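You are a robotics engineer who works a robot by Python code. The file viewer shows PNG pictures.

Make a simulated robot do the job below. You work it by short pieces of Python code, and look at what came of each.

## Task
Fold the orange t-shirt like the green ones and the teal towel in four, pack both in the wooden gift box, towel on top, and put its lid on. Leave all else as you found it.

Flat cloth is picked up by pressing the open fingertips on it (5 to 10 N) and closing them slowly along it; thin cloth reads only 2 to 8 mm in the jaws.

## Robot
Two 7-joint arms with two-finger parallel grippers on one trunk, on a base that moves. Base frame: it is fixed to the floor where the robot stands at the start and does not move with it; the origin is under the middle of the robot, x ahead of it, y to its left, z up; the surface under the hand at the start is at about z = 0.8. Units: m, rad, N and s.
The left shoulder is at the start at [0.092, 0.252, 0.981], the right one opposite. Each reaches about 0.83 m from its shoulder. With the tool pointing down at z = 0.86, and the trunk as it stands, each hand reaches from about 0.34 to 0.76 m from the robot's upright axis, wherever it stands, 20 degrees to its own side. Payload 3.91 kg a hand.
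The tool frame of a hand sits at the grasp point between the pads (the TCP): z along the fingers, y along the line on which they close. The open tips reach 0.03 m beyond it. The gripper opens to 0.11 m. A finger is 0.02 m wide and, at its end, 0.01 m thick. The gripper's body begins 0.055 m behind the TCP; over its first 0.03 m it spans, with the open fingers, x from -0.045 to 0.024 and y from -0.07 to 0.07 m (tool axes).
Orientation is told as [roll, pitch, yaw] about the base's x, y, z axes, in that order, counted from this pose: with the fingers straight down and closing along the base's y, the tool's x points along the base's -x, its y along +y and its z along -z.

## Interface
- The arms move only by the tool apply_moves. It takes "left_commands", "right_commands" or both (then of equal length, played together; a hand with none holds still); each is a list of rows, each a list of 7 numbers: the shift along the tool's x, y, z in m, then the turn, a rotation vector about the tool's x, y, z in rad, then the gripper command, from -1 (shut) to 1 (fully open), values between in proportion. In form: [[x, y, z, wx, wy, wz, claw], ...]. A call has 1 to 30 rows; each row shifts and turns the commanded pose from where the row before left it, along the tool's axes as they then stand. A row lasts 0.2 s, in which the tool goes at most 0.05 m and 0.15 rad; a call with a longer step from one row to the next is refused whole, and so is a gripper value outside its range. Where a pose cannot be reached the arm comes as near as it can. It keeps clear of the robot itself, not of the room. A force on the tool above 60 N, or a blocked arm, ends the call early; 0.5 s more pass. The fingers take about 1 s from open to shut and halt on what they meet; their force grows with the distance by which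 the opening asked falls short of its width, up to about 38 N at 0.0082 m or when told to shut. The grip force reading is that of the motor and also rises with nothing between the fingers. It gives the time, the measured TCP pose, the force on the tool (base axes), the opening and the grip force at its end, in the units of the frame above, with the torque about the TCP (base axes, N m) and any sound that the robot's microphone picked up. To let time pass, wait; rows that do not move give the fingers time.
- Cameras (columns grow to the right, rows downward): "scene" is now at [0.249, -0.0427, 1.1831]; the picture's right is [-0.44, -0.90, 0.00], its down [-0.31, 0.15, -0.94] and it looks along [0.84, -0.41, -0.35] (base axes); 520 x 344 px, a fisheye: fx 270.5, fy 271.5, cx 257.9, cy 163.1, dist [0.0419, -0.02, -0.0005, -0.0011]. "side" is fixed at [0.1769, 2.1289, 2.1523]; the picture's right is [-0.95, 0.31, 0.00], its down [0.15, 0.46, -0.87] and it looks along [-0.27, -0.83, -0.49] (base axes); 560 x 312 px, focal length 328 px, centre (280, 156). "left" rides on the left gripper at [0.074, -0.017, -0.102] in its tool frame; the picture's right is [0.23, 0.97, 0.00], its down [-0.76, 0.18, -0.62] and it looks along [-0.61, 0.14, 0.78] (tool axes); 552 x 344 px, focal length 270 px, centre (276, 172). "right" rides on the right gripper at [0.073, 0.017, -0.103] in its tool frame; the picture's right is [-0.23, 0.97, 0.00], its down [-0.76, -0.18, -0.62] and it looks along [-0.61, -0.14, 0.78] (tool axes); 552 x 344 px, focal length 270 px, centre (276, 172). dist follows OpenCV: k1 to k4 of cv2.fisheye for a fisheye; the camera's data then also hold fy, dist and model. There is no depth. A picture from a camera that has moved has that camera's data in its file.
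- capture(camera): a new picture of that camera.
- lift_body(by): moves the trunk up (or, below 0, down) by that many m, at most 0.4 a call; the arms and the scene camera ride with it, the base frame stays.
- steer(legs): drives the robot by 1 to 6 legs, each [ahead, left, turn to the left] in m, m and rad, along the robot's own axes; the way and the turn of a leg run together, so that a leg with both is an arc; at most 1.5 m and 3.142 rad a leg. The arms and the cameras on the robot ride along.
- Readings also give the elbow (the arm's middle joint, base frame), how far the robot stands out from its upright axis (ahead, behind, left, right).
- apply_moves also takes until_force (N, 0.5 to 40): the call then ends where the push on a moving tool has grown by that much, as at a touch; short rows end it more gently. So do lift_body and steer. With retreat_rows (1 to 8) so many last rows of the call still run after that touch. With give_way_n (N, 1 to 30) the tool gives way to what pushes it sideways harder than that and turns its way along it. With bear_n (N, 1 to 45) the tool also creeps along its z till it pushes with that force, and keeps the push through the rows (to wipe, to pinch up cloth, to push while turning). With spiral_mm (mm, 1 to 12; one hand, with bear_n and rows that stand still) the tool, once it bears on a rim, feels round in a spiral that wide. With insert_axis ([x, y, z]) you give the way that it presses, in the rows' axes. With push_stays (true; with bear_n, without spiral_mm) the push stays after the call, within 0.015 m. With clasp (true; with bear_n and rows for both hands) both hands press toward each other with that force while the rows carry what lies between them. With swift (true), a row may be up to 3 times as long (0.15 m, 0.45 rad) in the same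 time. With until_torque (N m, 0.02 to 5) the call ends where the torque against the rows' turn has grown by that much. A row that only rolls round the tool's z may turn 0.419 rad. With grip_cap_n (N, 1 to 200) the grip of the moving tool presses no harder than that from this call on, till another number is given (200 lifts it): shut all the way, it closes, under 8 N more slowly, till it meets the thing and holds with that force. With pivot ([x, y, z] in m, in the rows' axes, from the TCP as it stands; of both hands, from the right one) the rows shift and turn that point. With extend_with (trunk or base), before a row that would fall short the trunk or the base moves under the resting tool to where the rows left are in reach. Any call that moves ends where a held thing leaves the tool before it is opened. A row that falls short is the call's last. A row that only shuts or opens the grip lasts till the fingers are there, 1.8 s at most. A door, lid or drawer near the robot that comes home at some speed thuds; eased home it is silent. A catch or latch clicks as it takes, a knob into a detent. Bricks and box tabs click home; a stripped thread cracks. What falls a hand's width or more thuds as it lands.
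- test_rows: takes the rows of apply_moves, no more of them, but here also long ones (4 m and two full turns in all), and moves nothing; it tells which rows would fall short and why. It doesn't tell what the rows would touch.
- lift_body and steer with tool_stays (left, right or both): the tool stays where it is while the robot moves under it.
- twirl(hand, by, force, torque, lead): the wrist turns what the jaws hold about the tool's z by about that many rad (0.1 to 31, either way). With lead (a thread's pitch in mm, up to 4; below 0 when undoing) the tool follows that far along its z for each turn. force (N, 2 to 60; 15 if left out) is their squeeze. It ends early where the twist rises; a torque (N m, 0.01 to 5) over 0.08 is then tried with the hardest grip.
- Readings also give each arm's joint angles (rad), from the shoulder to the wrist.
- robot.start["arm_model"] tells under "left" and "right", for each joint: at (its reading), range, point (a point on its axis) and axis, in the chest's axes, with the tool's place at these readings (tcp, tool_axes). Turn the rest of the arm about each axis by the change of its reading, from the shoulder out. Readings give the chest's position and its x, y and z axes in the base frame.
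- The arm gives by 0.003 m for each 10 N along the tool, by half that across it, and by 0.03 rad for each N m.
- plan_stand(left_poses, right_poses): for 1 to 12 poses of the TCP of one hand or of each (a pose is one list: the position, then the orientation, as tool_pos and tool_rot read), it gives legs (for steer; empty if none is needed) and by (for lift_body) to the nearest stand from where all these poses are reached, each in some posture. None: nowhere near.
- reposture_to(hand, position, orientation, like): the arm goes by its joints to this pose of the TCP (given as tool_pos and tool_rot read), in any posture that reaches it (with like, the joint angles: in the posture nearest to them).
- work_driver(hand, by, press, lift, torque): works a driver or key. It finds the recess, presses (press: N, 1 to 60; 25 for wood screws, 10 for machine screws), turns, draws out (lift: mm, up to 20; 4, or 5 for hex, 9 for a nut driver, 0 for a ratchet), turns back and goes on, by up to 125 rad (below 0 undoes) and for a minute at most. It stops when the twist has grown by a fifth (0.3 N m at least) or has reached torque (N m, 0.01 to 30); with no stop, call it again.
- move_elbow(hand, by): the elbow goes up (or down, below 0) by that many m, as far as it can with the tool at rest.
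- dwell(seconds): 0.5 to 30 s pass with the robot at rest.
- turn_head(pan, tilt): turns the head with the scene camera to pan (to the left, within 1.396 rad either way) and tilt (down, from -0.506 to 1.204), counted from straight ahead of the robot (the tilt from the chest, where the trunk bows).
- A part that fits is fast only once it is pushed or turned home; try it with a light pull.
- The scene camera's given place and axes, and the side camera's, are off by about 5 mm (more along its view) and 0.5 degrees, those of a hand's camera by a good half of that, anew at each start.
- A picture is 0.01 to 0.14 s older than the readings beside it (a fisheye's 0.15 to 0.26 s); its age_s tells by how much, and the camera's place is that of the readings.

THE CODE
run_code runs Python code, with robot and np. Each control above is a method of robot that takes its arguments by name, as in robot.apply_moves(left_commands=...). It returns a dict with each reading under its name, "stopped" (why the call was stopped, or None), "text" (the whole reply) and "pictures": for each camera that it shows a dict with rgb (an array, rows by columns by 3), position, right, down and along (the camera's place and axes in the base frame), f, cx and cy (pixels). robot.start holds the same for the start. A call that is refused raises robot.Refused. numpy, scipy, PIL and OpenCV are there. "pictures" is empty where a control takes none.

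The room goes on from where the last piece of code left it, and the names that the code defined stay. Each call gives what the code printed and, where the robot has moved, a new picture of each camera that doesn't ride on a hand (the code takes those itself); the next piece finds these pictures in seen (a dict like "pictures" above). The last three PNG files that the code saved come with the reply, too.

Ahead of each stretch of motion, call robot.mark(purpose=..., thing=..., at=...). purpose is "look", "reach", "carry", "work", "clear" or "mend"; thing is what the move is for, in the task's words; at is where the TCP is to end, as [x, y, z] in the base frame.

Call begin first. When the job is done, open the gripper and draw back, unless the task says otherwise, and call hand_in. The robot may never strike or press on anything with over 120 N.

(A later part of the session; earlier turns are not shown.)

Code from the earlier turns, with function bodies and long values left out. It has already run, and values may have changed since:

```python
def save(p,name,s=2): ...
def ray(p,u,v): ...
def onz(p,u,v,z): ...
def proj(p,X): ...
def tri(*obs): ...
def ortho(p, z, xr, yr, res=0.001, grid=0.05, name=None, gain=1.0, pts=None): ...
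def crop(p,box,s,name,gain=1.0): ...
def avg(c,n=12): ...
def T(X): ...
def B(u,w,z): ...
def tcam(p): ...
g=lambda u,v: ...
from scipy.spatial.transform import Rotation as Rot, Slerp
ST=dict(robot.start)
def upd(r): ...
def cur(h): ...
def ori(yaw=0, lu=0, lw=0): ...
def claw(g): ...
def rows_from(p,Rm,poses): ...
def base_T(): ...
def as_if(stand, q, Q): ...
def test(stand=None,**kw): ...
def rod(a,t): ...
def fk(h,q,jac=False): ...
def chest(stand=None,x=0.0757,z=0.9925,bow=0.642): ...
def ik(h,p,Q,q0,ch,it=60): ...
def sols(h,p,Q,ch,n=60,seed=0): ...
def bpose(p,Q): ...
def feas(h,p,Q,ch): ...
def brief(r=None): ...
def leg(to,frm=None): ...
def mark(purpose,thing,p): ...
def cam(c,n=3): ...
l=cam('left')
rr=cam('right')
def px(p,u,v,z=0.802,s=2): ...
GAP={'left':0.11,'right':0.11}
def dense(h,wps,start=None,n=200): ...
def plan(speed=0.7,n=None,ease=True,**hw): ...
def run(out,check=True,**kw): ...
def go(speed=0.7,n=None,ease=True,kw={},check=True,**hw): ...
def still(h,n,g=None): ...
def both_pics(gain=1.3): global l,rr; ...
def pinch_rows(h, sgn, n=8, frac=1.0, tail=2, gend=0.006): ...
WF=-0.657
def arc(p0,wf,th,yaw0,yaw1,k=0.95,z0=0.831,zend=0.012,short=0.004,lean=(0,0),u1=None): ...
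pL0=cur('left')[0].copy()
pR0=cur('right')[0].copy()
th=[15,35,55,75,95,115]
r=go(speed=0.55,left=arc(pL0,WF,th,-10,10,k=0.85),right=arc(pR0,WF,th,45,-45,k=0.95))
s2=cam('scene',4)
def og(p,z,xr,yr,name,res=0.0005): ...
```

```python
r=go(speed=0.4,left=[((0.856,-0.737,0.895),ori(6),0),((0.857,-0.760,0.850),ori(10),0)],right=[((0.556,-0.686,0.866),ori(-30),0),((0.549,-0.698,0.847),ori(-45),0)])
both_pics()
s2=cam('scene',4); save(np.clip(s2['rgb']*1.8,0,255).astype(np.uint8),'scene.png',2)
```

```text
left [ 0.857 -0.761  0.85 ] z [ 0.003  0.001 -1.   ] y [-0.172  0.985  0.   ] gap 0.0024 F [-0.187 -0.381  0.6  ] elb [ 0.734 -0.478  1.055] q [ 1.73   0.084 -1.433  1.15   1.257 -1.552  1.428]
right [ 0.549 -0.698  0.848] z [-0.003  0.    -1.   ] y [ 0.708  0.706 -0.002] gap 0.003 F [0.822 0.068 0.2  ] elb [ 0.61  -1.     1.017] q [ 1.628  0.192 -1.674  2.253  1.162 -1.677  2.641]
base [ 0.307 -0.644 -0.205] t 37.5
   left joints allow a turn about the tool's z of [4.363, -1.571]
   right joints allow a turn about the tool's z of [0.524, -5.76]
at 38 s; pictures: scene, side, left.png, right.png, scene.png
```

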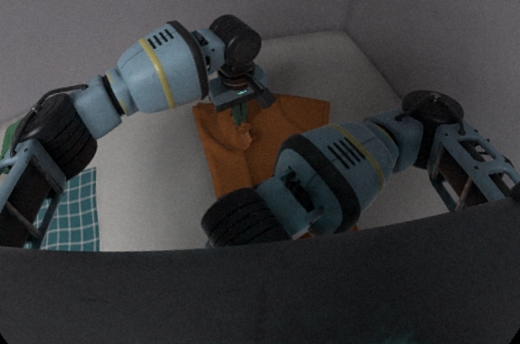

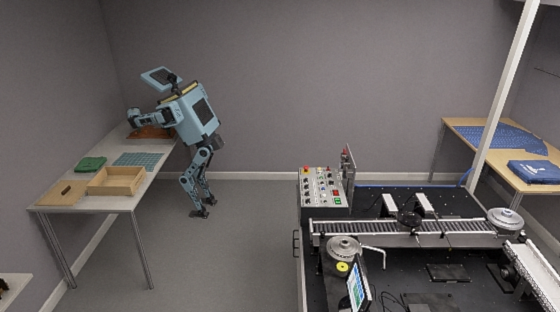

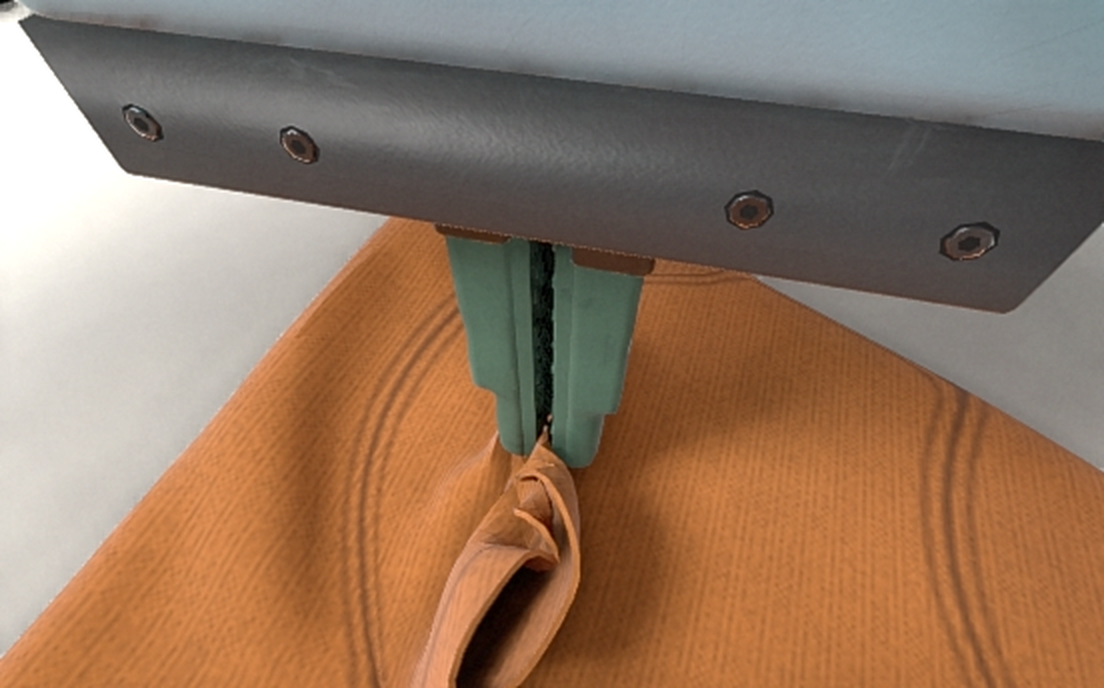

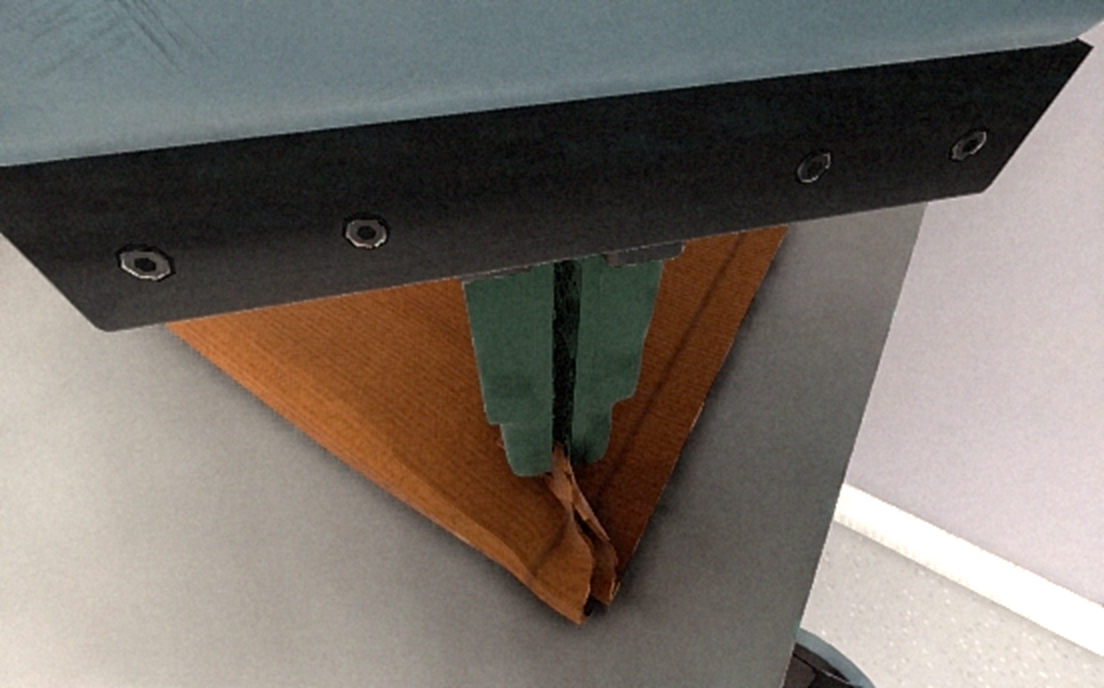

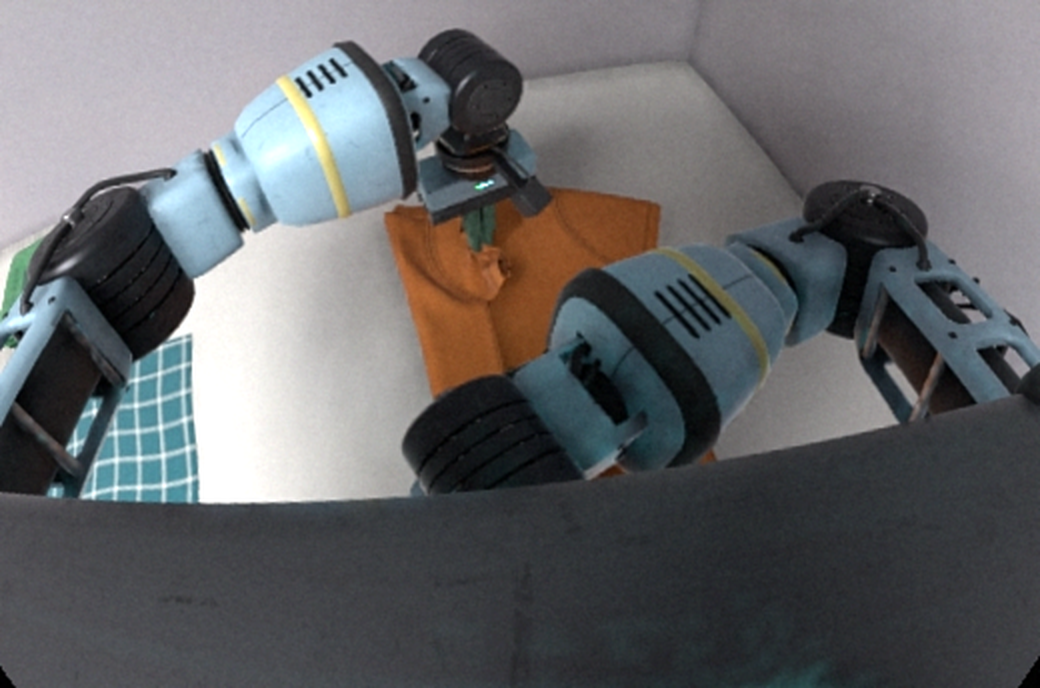

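```python
mark('clear','orange t-shirt',(0.857,-0.82,0.92))
pl,Ql=cur('left'); pr,Qr=cur('right'); dl=-Ql[:,1]; dr=-Qr[:,1]
r=go(n=12,ease=False,left=[(pl+dl*0.022,ori(10),0.045),(pl+dl*0.052+[0,0,0.004],ori(10),0.045),(pl+dl*0.06+[-0.005,0,0.06],ori(10),0.045)],
 right=[(pr+dr*0.02,ori(-45),0.04),(pr+dr*0.042+[0,0,0.004],ori(-45),0.04),(pr+dr*0.04+[0.01,-0.01,0.06],ori(-40),0.04)])
both_pics()
s2=cam('scene',4); save(np.clip(s2['rgb']*1.8,0,255).astype(np.uint8),'scene.png',2)
```

```text
left [ 0.863 -0.818  0.91 ] z [-0.006  0.001 -1.   ] y [-0.174  0.985  0.002] gap 0.0451 F [ 0.413 -0.282 -0.2  ] elb [ 0.721 -0.545  1.09 ] q [ 1.834 -0.126 -1.358  0.88   1.279 -1.632  1.354]
right [ 0.53  -0.736  0.908] z [ 0.003  0.    -1.   ] y [0.643 0.766 0.002] gap 0.0402 F [0.157 0.159 0.1  ] elb [ 0.612 -1.03   1.052] q [ 1.731  0.279 -1.555  2.447  1.337 -1.744  2.639]
base [ 0.307 -0.644 -0.205] t 40.4
   left joints allow a turn about the tool's z of [4.363, -1.745]
   right joints allow a turn about the tool's z of [0.349, -5.76]
at 40 s; pictures: scene, side, left.png, right.png, scene.png
```

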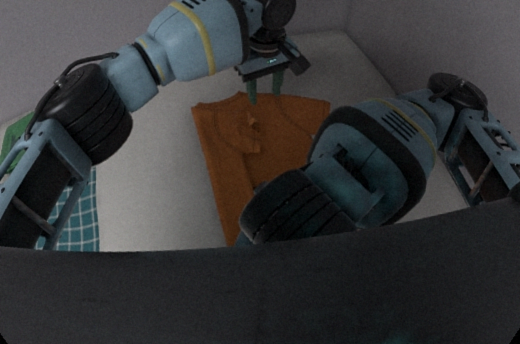

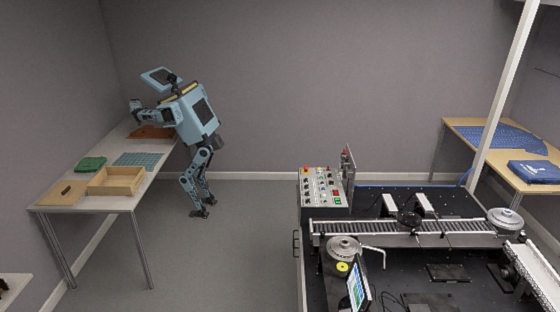

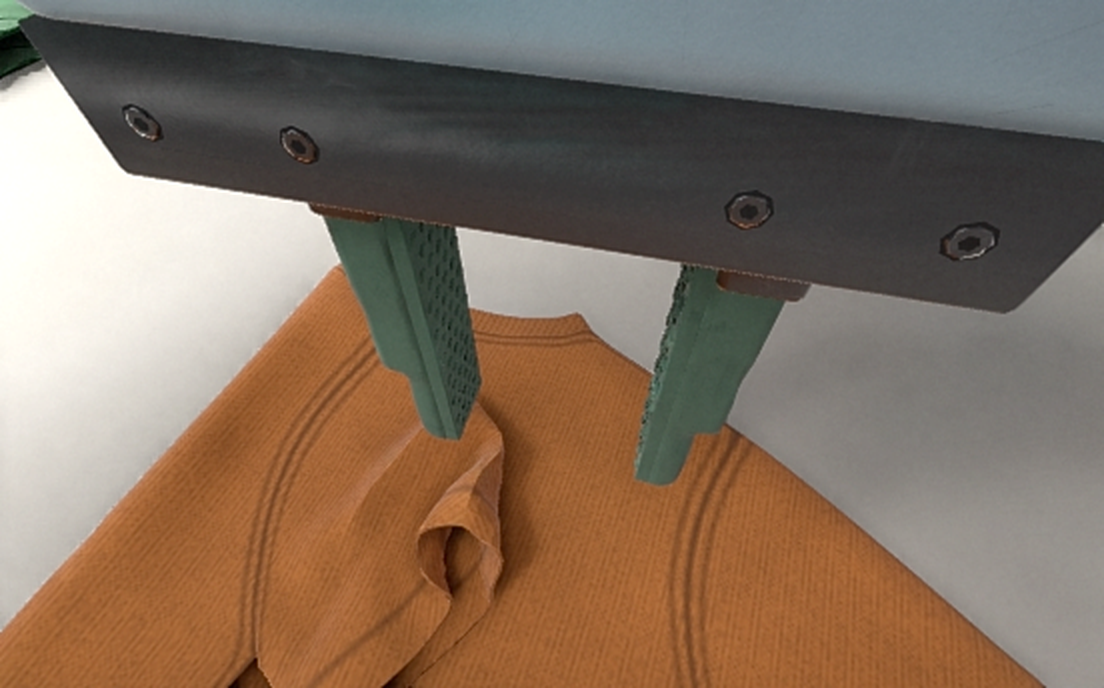

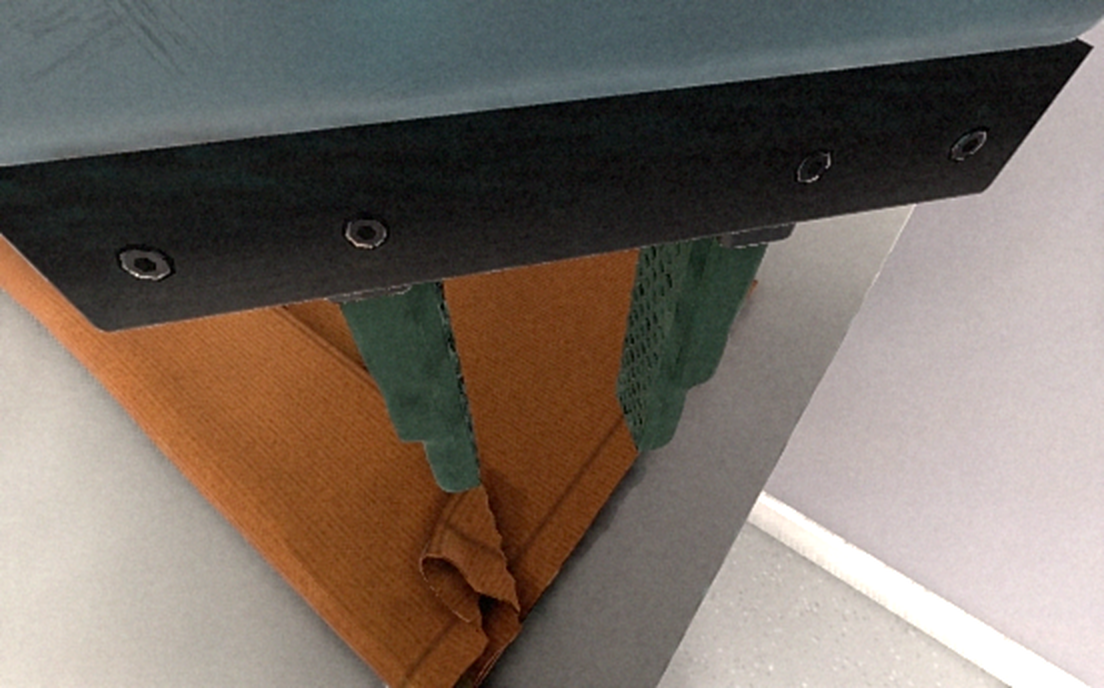

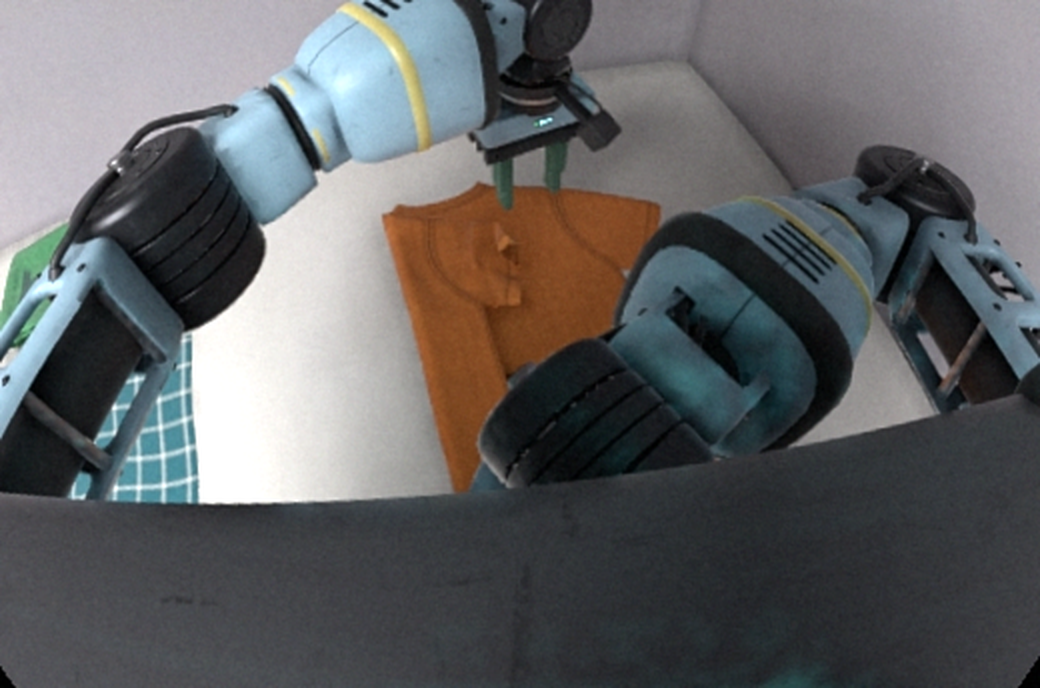

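```python
og(l,0.81,(0.75,1.05),(-1.05,-0.6),'left.png'); og(rr,0.81,(0.45,0.8),(-0.95,-0.6),'right.png',0.0004); og(s2,0.808,(0.5,1.05),(-1.1,-0.55),'scene.png',0.0006)
```

```text
at 40 s; pictures: left.png, right.png, scene.png
```

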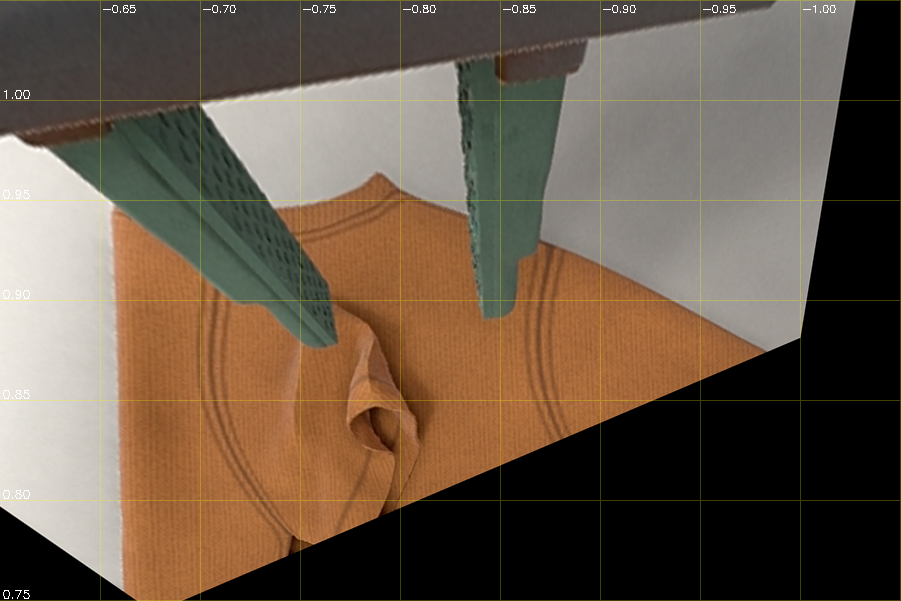

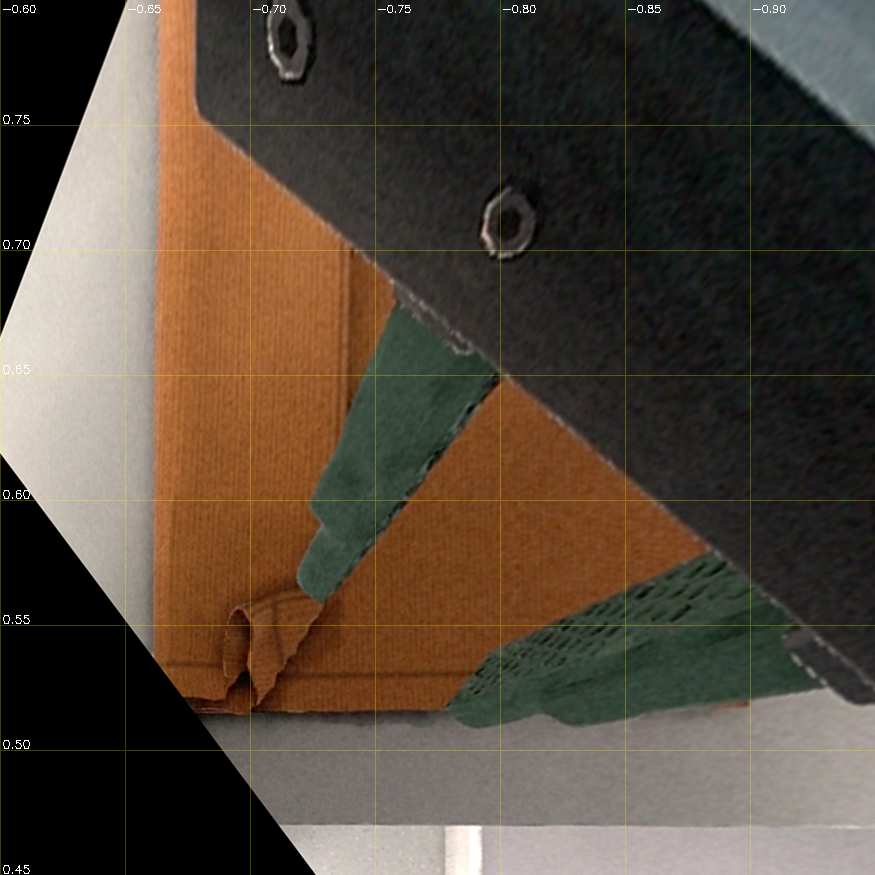

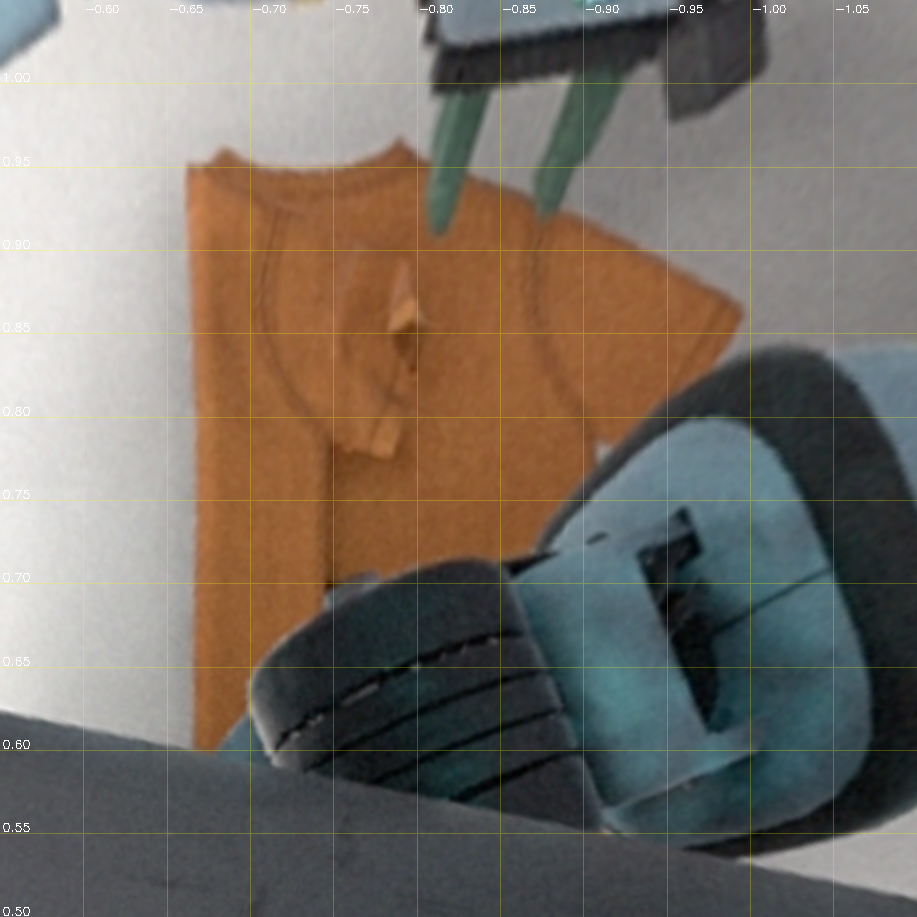

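```python
mark('mend','orange t-shirt, curled sleeve tip and hem corner',(0.853,-0.836,0.839))
r=go(speed=0.5,left=[((0.853,-0.755,0.875),ori(10),0.01),((0.853,-0.750,0.840),ori(10),0.004)],
 right=[((0.568,-0.682,0.875),ori(-40),0.01),((0.571,-0.678,0.839),ori(-40),0.004)])
if r: r=go(n=12,ease=False,left=[((0.853,-0.795,0.839),ori(10),0.004),((0.853,-0.836,0.838),ori(10),0.004),((0.845,-0.825,0.90),ori(5),0.004)],
 right=[((0.546,-0.707,0.838),ori(-40),0.004),((0.520,-0.738,0.837),ori(-40),0.004),((0.545,-0.765,0.90),ori(-30),0.004)])
both_pics()
s2=cam('scene',4); save(np.clip(s2['rgb']*1.8,0,255).astype(np.uint8),'scene.png',2)
```

```text
left [ 0.853 -0.751  0.84 ] z [ 0.002  0.    -1.   ] y [-0.173  0.985  0.   ] gap 0.0008 F [ 0.129 -0.379  0.3  ] elb [ 0.733 -0.467  1.044] q [ 1.698  0.115 -1.415  1.197  1.227 -1.557  1.438]
right [ 0.571 -0.678  0.838] z [ 0.002 -0.001 -1.   ] y [ 0.641  0.767 -0.   ] gap 0.0041 F [0.157 0.159 0.1  ] elb [ 0.614 -0.984  1.017] q [ 1.635  0.14  -1.679  2.143  1.161 -1.648  2.501]
base [ 0.307 -0.644 -0.205] t 42.8
   left joints allow a turn about the tool's z of [4.363, -1.571]
   right joints allow a turn about the tool's z of [0.698, -5.585]
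left [ 0.845 -0.825  0.899] z [ 0.002 -0.002 -1.   ] y [-0.093  0.996 -0.002] gap 0.0043 F [ 0.6    0.099 -0.4  ] elb [ 0.721 -0.542  1.086] q [ 1.817 -0.115 -1.398  0.953  1.29  -1.607  1.344]
right [ 0.545 -0.766  0.901] z [ 0.002  0.003 -1.   ] y [0.503 0.864 0.003] gap 0.0041 F [-0.064  0.189 -0.2  ] elb [ 0.596 -1.07   1.071] q [ 1.78   0.41  -1.604  2.459  1.328 -1.658  2.363]
base [ 0.307 -0.644 -0.205] t 45.9
   left joints allow a turn about the tool's z of [4.363, -1.745]
   right joints allow a turn about the tool's z of [0.698, -5.411]
at 46 s; pictures: scene, side, left.png, right.png, scene.png
```

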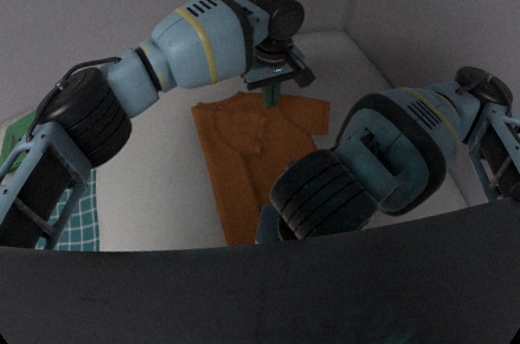

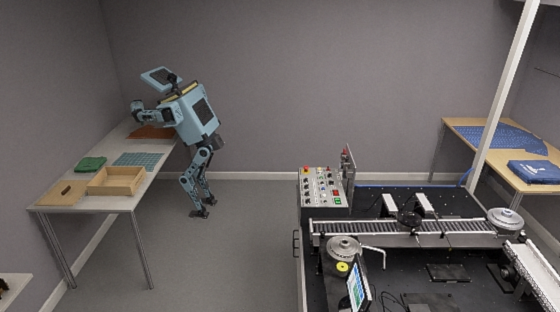

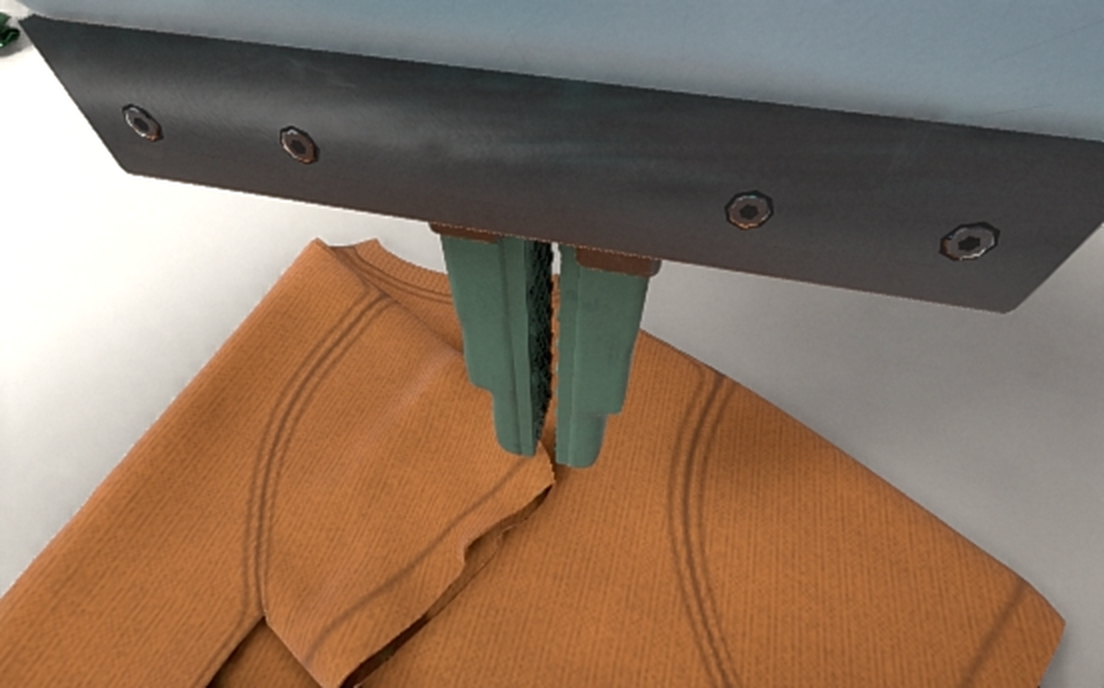

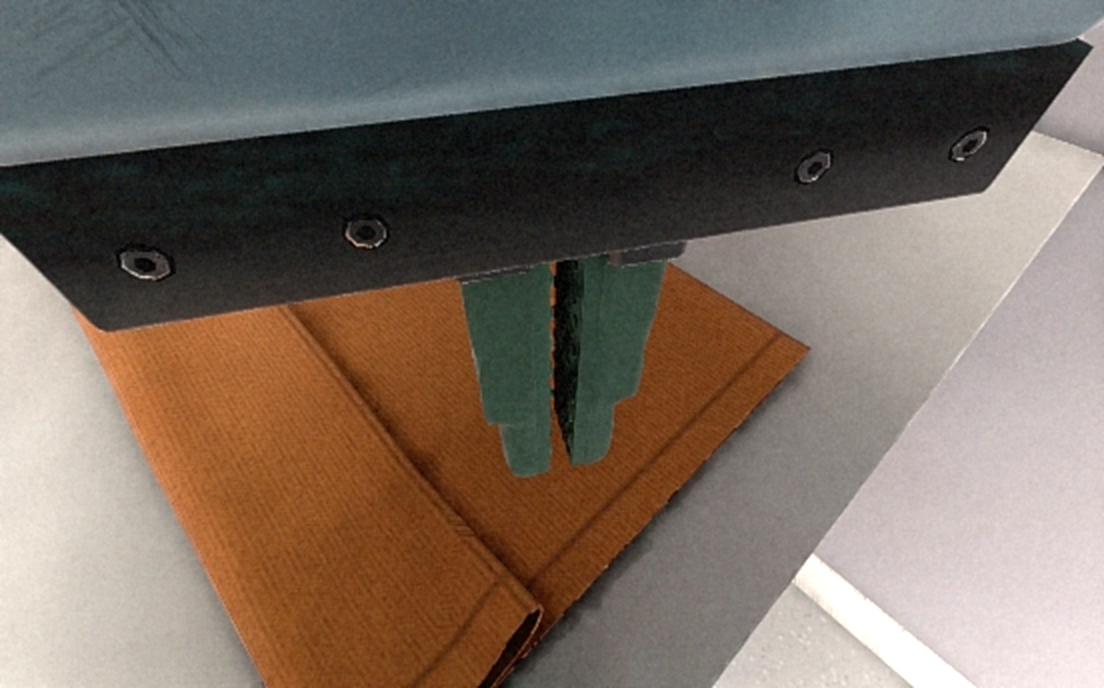

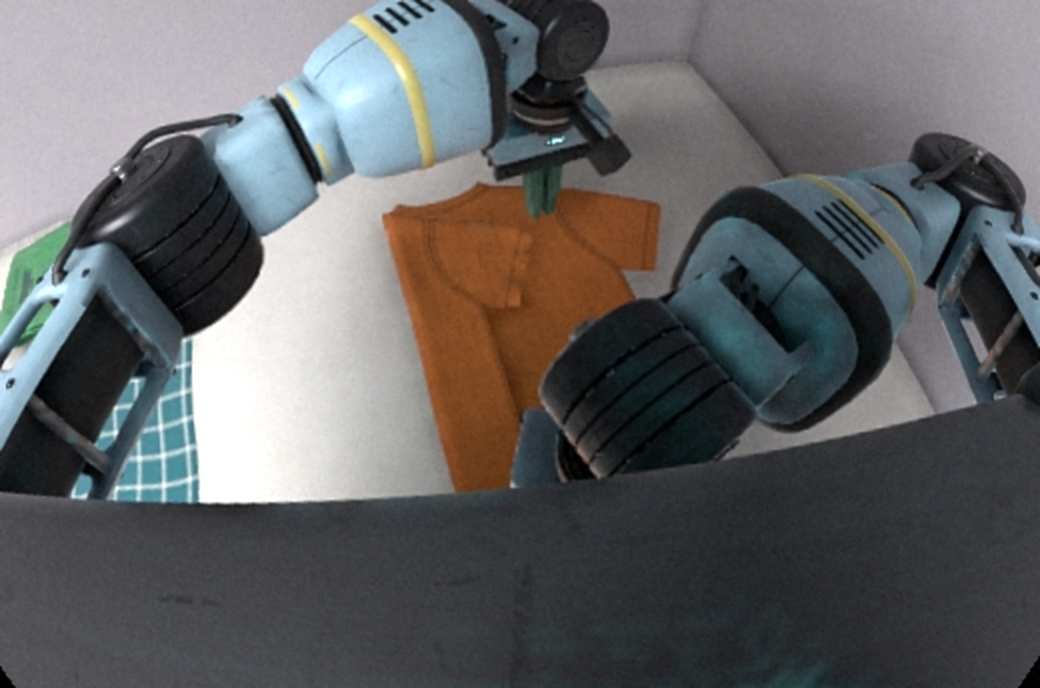

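```python
def pf(p,u,v,z=0.804): return px(p,1104-u,688-v,z)   # from the flipped, doubled picture
print('sleeve tip',pf(l,1065,622),pf(l,1020,576),'cuff',pf(l,1043,686),'shoulder',pf(l,720,375),'left tip',pf(l,555,484,.808),'fold',pf(l,318,238,.807),pf(l,0,600,.807))
print('hem corner',pf(rr,811,348),'side',pf(rr,670,265),'hem',pf(rr,560,620),'flap corner',pf(rr,543,608,.808),'fold',pf(rr,265,686,.807))
print('scene',px(s2,661,205,.804),px(s2,655,270,.804),px(s2,625,268,.804))
def sim(h,PP,verbose=True):
    q=np.array(ST[h+'_joint angles']); ch=chest(); o=[]
    for p,Q,g in PP:
        q,e,pts=ik(h,p,Q,q,ch); 
        S,E,W=pts[1],pts[3],pts[5]; a=(W-S)/np.linalg.norm(W-S); c=S+a*((E-S)@a); rad=np.linalg.norm(E-c)
        o.append((e,E[1],c[1]-rad*np.sqrt(1-a[1]**2),E[2],q[1],q[3],q[6]))
    o=np.array(o); print(h,'err',o[:,0].max().round(3),'elbow w min',o[:,1].min().round(3),'worst',o[:,2].min().round(3),'elbow z min',o[:,3].min().round(3),'j2min',o[:,4].min().round(2),'j4',o[:,5].min().round(2),o[:,5].max().round(2),'j7',o[:,6].min().round(2),o[:,6].max().round(2))
    return o
out,PP=plan(left=[((0.80,-0.66,0.93),ori(-5),0.02),((0.66,-0.62,0.93),ori(-20),0.03),((0.56,-0.76,0.91),ori(-40),0.04),((0.545,-0.875,0.87),ori(-45,-10,10),0.04)],
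 right=[((0.58,-0.80,0.92),ori(-20),0.02),((0.75,-0.87,0.93),ori(-5),0.03),((0.85,-0.94,0.91),ori(5),0.04),((0.855,-0.965,0.87),ori(10),0.04)])
for h in PP: sim(h,PP[h])
print(len(out['left_commands']),robot.test_rows(**out)['text'])
```

```text
sleeve tip [ 0.865 -0.998  0.804] [ 0.877 -0.986  0.804] cuff [ 0.843 -0.987  0.804] shoulder [ 0.931 -0.875  0.804] left tip [ 0.856 -0.822  0.808] fold [ 0.951 -0.654  0.807] [ 0.759 -0.658  0.807]
hem corner [ 0.519 -0.908  0.804] side [ 0.599 -0.904  0.804] hem [ 0.516 -0.743  0.804] flap corner [ 0.522 -0.741  0.808] fold [ 0.565 -0.664  0.807]
scene [ 0.866 -1.002  0.804] [ 0.776 -0.949  0.804] [ 0.788 -0.916  0.804]
left err 0.0 elbow w min -0.586 worst -0.744 elbow z min 1.046 j2min -0.27 j4 1.07 2.33 j7 1.36 1.63
right err 0.0 elbow w min -1.126 worst -1.126 elbow z min 1.073 j2min 0.42 j4 1.28 2.46 j7 0.39 2.34
24 every row is in reach
at 46 s; pictures: scene, side
```

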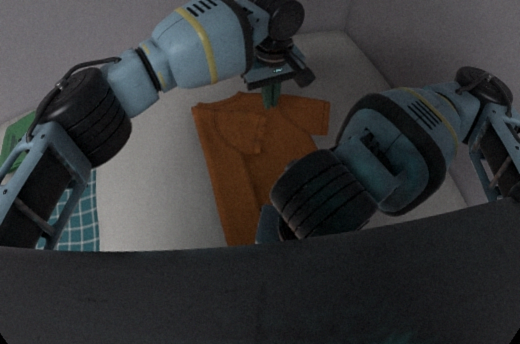

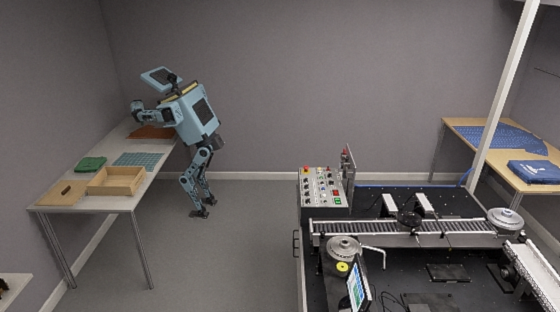

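```python
print('wall',px(s2,765,142,.8),px(s2,930,410,.8))
sR=np.array([0.866,-0.998])+0.034*np.array([-0.20,0.98]); hL=np.array([0.519+0.0245,-0.908+0.0245]); print(sR,hL)
out,PP=plan(speed=0.75,left=[((0.81,-0.66,0.92),ori(-5),0.02),((0.66,-0.58,0.92),ori(-20),0.03),((0.56,-0.72,0.91),ori(-40),0.04),((*hL,0.87),ori(-45),0.04)],
 right=[((0.60,-0.755,0.92),ori(-20),0.02),((0.77,-0.79,0.93),ori(-5),0.03),((0.865,-0.88,0.91),ori(5),0.04),((*sR,0.87),ori(10),0.04)])
for h in PP: o=sim(h,PP[h])
print(o[:,1])
print(len(out['left_commands']),robot.test_rows(**out)['text'])
```

```text
wall [ 0.947 -1.229  0.8  ] [ 0.498 -1.209  0.8  ]
[ 0.859 -0.965] [ 0.543 -0.884]
left err 0.0 elbow w min -0.603 worst -0.744 elbow z min 1.041 j2min -0.33 j4 1.08 2.43 j7 1.31 1.63
right err 0.0 elbow w min -1.098 worst -1.099 elbow z min 1.072 j2min 0.34 j4 1.26 2.45 j7 0.37 2.35
[-1.066 -1.064 -1.062 -1.062 -1.062 -1.063 -1.063 -1.065 -1.066 -1.063 -1.058 -1.054 -1.051 -1.049 -1.049 -1.053 -1.061 -1.069 -1.077 -1.083 -1.089 -1.094
 -1.098]
23 left hand would fall short: row 23 (row 23: the arm would meet the robot's body; short by 0.01 m and 0.0 rad; no clear posture reaches the last pose from here; it does with the base -0.141 m ahead and -0.141 to the left; with extend_with the robot looks for a place from which the rows are in reach)
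at 46 s; pictures: scene, side
```

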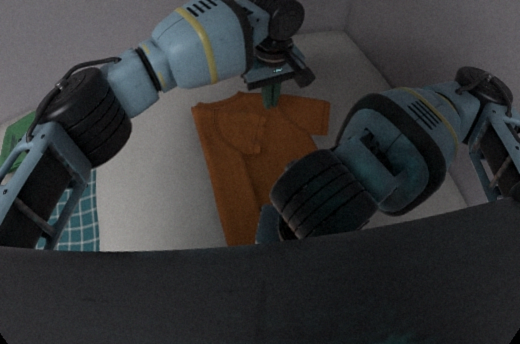

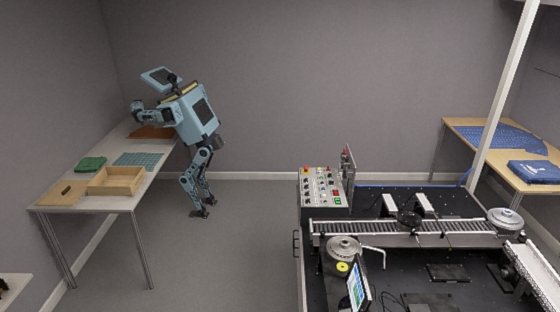

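```python
def tcp(xy,zlow,Q,g=0.0):
    # TCP such that the middle of the fingertips is over xy and their lowest point at zlow
    drop=abs(Q[2,0])*0.008+abs(Q[2,1])*(g/2+0.008)
    return np.array([xy[0],xy[1],zlow+drop])-0.03*Q[:,2]
def W(xy,zlow,Q,g): return (tcp(xy,zlow,Q,g),Q,g)
def oy(yaw,lean):  # lean about the closing axis, toward the camera's side (deg)
    return ori(yaw)@Rot.from_euler('y',np.radians(-lean)).as_matrix()
QL=oy(-42,15); print(QL[:,2],QL[:,1])
wl=[((0.81,-0.66,0.92),ori(-5),0.02),((0.66,-0.58,0.92),ori(-20),0.03),((0.56,-0.72,0.91),oy(-38,8),0.04),W(hL,0.84,QL,0.04),W(hL,0.815,QL,0.04)]
wr=[((0.60,-0.755,0.92),ori(-20),0.02),((0.77,-0.79,0.93),ori(-5),0.03),((0.865,-0.88,0.91),ori(5),0.04),W(sR,0.84,ori(10),0.04),W(sR,0.815,ori(10),0.04)]
fl=[W(hL,0.80,QL,0.04),W((0.553,-0.845),0.835,oy(0,8),0),W((0.545,-0.815),0.81,ori(35),0),W((0.505,-0.765),0.808,ori(35),0)]
fr=[W(sR,0.80,ori(10),0.04),W((0.856,-0.846),0.895,ori(0),0),W((0.856,-0.743),0.812,ori(-10),0),W((0.86,-0.67),0.812,ori(-10),0)]
print(test(left=wl+fl,right=wr+fr)['text'])
out,PP=plan(speed=0.75,left=wl+fl,right=wr+fr)
for h in PP: o=sim(h,PP[h])
```

```text
[ 0.192 -0.173 -0.966] [0.669 0.743 0.   ]
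every row is in reach
left err 0.0 elbow w min -0.593 worst -0.744 elbow z min 0.93 j2min -0.3 j4 1.07 2.45 j7 1.35 2.79
right err 0.0 elbow w min -1.098 worst -1.098 elbow z min 1.072 j2min -0.17 j4 0.9 2.45 j7 0.36 2.35
at 46 s; pictures: scene, side
```

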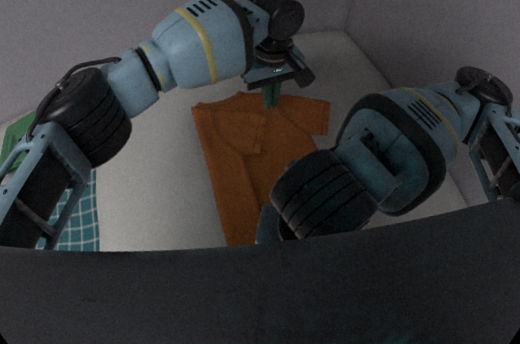

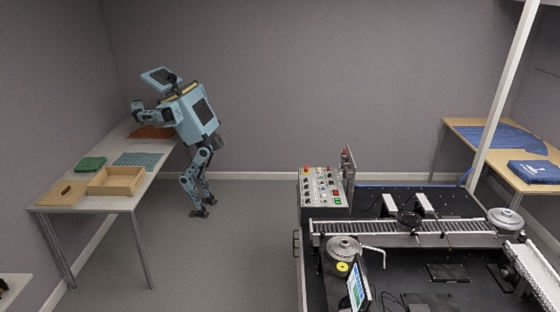

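```python
mark('reach','orange t-shirt, right sleeve and hem corner',(*sR,0.84))
wl[-1]=W(hL,0.811,QL,0.04); wr[-1]=W(sR,0.811,ori(10),0.04)
out,PP=plan(speed=0.75,left=wl,right=wr); print(len(out['left_commands']))
r=run(out); print(ST['stands out'])
both_pics()
def tips(h,z=0.803):
    p,Q=cur(h); g=ST[h+'_finger_gap']; c=p+0.03*Q[:,2]; o=[]
    for s_ in(1,-1):
        for a in(-0.01,0.01):
            for b in(g/2,g/2+0.01): o.append(c+a*Q[:,0]+s_*b*Q[:,1])
    return o
def near(h,p,z=0.804,R=0.09,name=None):
    c=cur(h)[0]; q=dict(p); a=p['rgb'].astype(float); m=np.percentile(a,90); q['rgb']=np.clip(255*(a*(200/m)/255)**0.8,0,255).astype(np.uint8)
    ortho(q,z,(c[0]-R,c[0]+R),(c[1]-R,c[1]+R),R/400,0.02,name or h+'.png',pts=tips(h))
near('left',l); near('right',rr)
```

```text
24
left [ 0.538 -0.878  0.843] z [ 0.189 -0.171 -0.967] y [0.671 0.742 0.   ] gap 0.04 F [ 0.034 -0.411  0.1  ] elb [ 0.682 -0.595  1.051] q [ 1.733 -0.304 -1.765  1.744  1.023 -1.517  1.567]
right [ 0.859 -0.963  0.841] z [-0.001 -0.005 -1.   ] y [-0.175  0.985 -0.005] gap 0.0397 F [0.22  0.286 0.1  ] elb [ 0.585 -1.094  1.081] q [ 1.813  0.494 -1.564  1.232  1.421 -1.426  0.368]
base [ 0.307 -0.644 -0.205] t 51.2
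   left joints allow a turn about the tool's z of [0.0, -1.745]
   right joints allow a turn about the tool's z of [2.618, -3.316]
[0.66, 0.29, 0.32, 0.45]
at 51 s; pictures: scene, side, left.png, right.png
```

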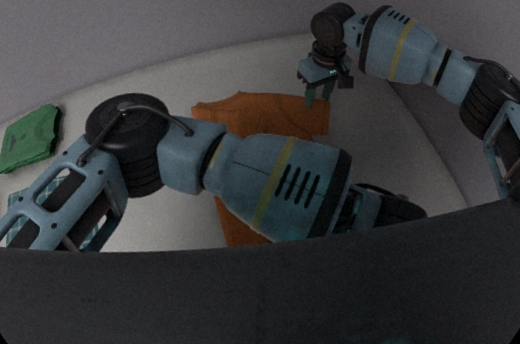

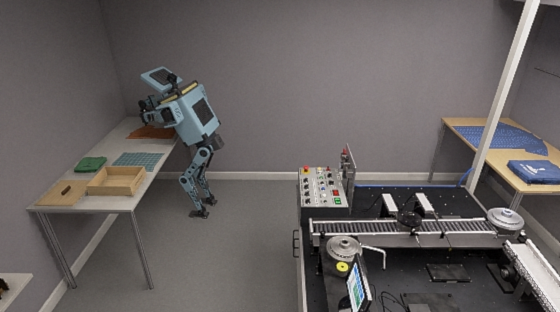

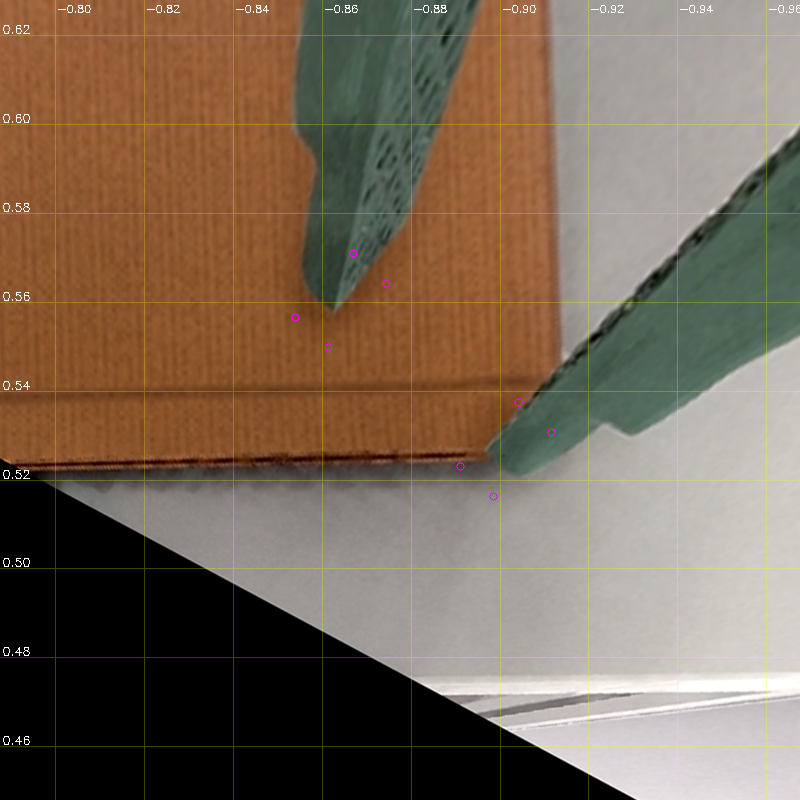

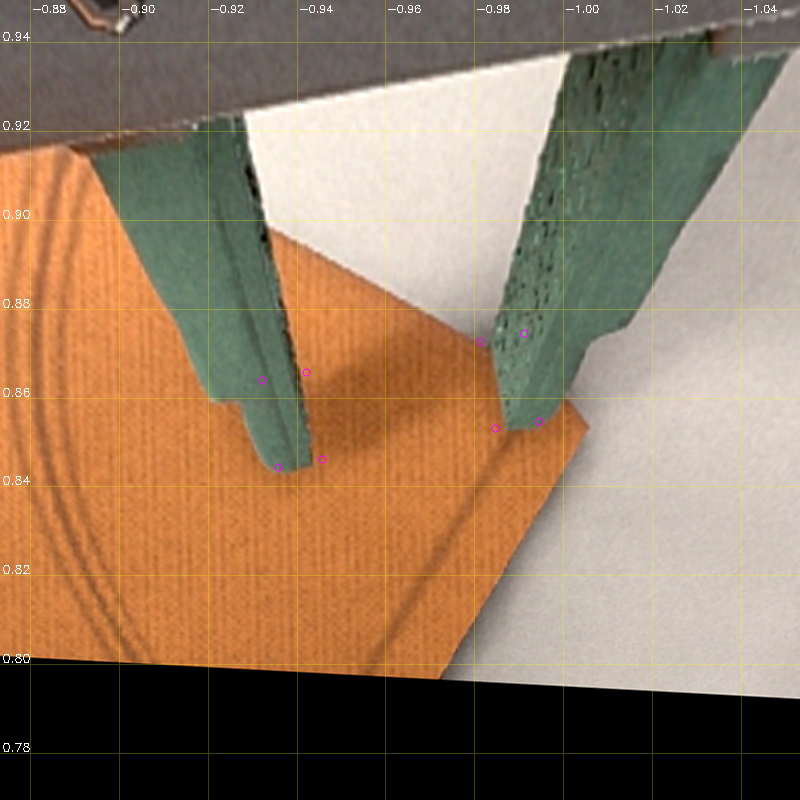

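```python
mark('work','orange t-shirt, right sleeve and hem corner',(*sR,0.83))
def press_pinch(targets,sg,force=7,nstill=4,n=8,frac=1.0):
    cmds={}
    for h,(p,Q) in targets.items():
        p0,Q0=cur(h); p=np.array(p)
        cmds[h+'_commands']=rows_from(p0,Q0,[((p0+p)/2,Q,GAP[h]),(p,Q,GAP[h])])+still(h,nstill)
    r=upd(robot.apply_moves(**cmds,bear_n=force))
    F={h:-(T(ST[h+'_wrist_force'])@cur(h)[1][:,2]) for h in targets}; print('press',F,{h:cur(h)[0] for h in targets})
    if min(F.values())<4:
        r=upd(robot.apply_moves(**{h+'_commands':still(h,4) for h in targets},bear_n=force))
        F={h:-(T(ST[h+'_wrist_force'])@cur(h)[1][:,2]) for h in targets}; print('press',F,{h:cur(h)[0] for h in targets})
        if min(F.values())<4: print('no touch'); return
    r=upd(robot.apply_moves(**{h+'_commands':pinch_rows(h,sg[h],n,frac) for h in targets},bear_n=force))
    for h in targets: GAP[h]=0
    brief(r); return r
pl,Ql=cur('left'); pr,Qr=cur('right')
r=press_pinch({'left':(pl+[0.008,-0.005,-0.003],QL),'right':(pr+[-0.005,-0.006,-0.003],ori(10))},{'left':1,'right':1})
both_pics()
```

```text
press {'left': np.float64(6.988990549953285), 'right': np.float64(6.902527585940434)} {'left': array([ 0.547, -0.885,  0.832]), 'right': array([ 0.854, -0.97 ,  0.827])}
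left [ 0.558 -0.872  0.832] z [ 0.189 -0.178 -0.966] y [ 0.673  0.74  -0.005] gap 0.0019 F [-0.939 -1.587  6.   ] elb [ 0.69  -0.581  1.047] q [ 1.724 -0.255 -1.775  1.74   1.    -1.478  1.525]
right [ 0.852 -0.953  0.827] z [ 0.002  0.    -1.   ] y [-0.17   0.985  0.   ] gap 0.0027 F [-1.229 -0.735  7.8  ] elb [ 0.582 -1.094  1.072] q [ 1.78   0.494 -1.56   1.26   1.398 -1.407  0.403]
base [ 0.307 -0.644 -0.205] t 55.0
   left_mean force [-1.68, -1.13, 6.82]
   right_mean force [-0.06, -1.0, 6.75]
   left joints allow a turn about the tool's z of [0.873, -1.92]
   right joints allow a turn about the tool's z of [2.618, -3.316]
at 55 s; pictures: scene, side, left.png, right.png
```

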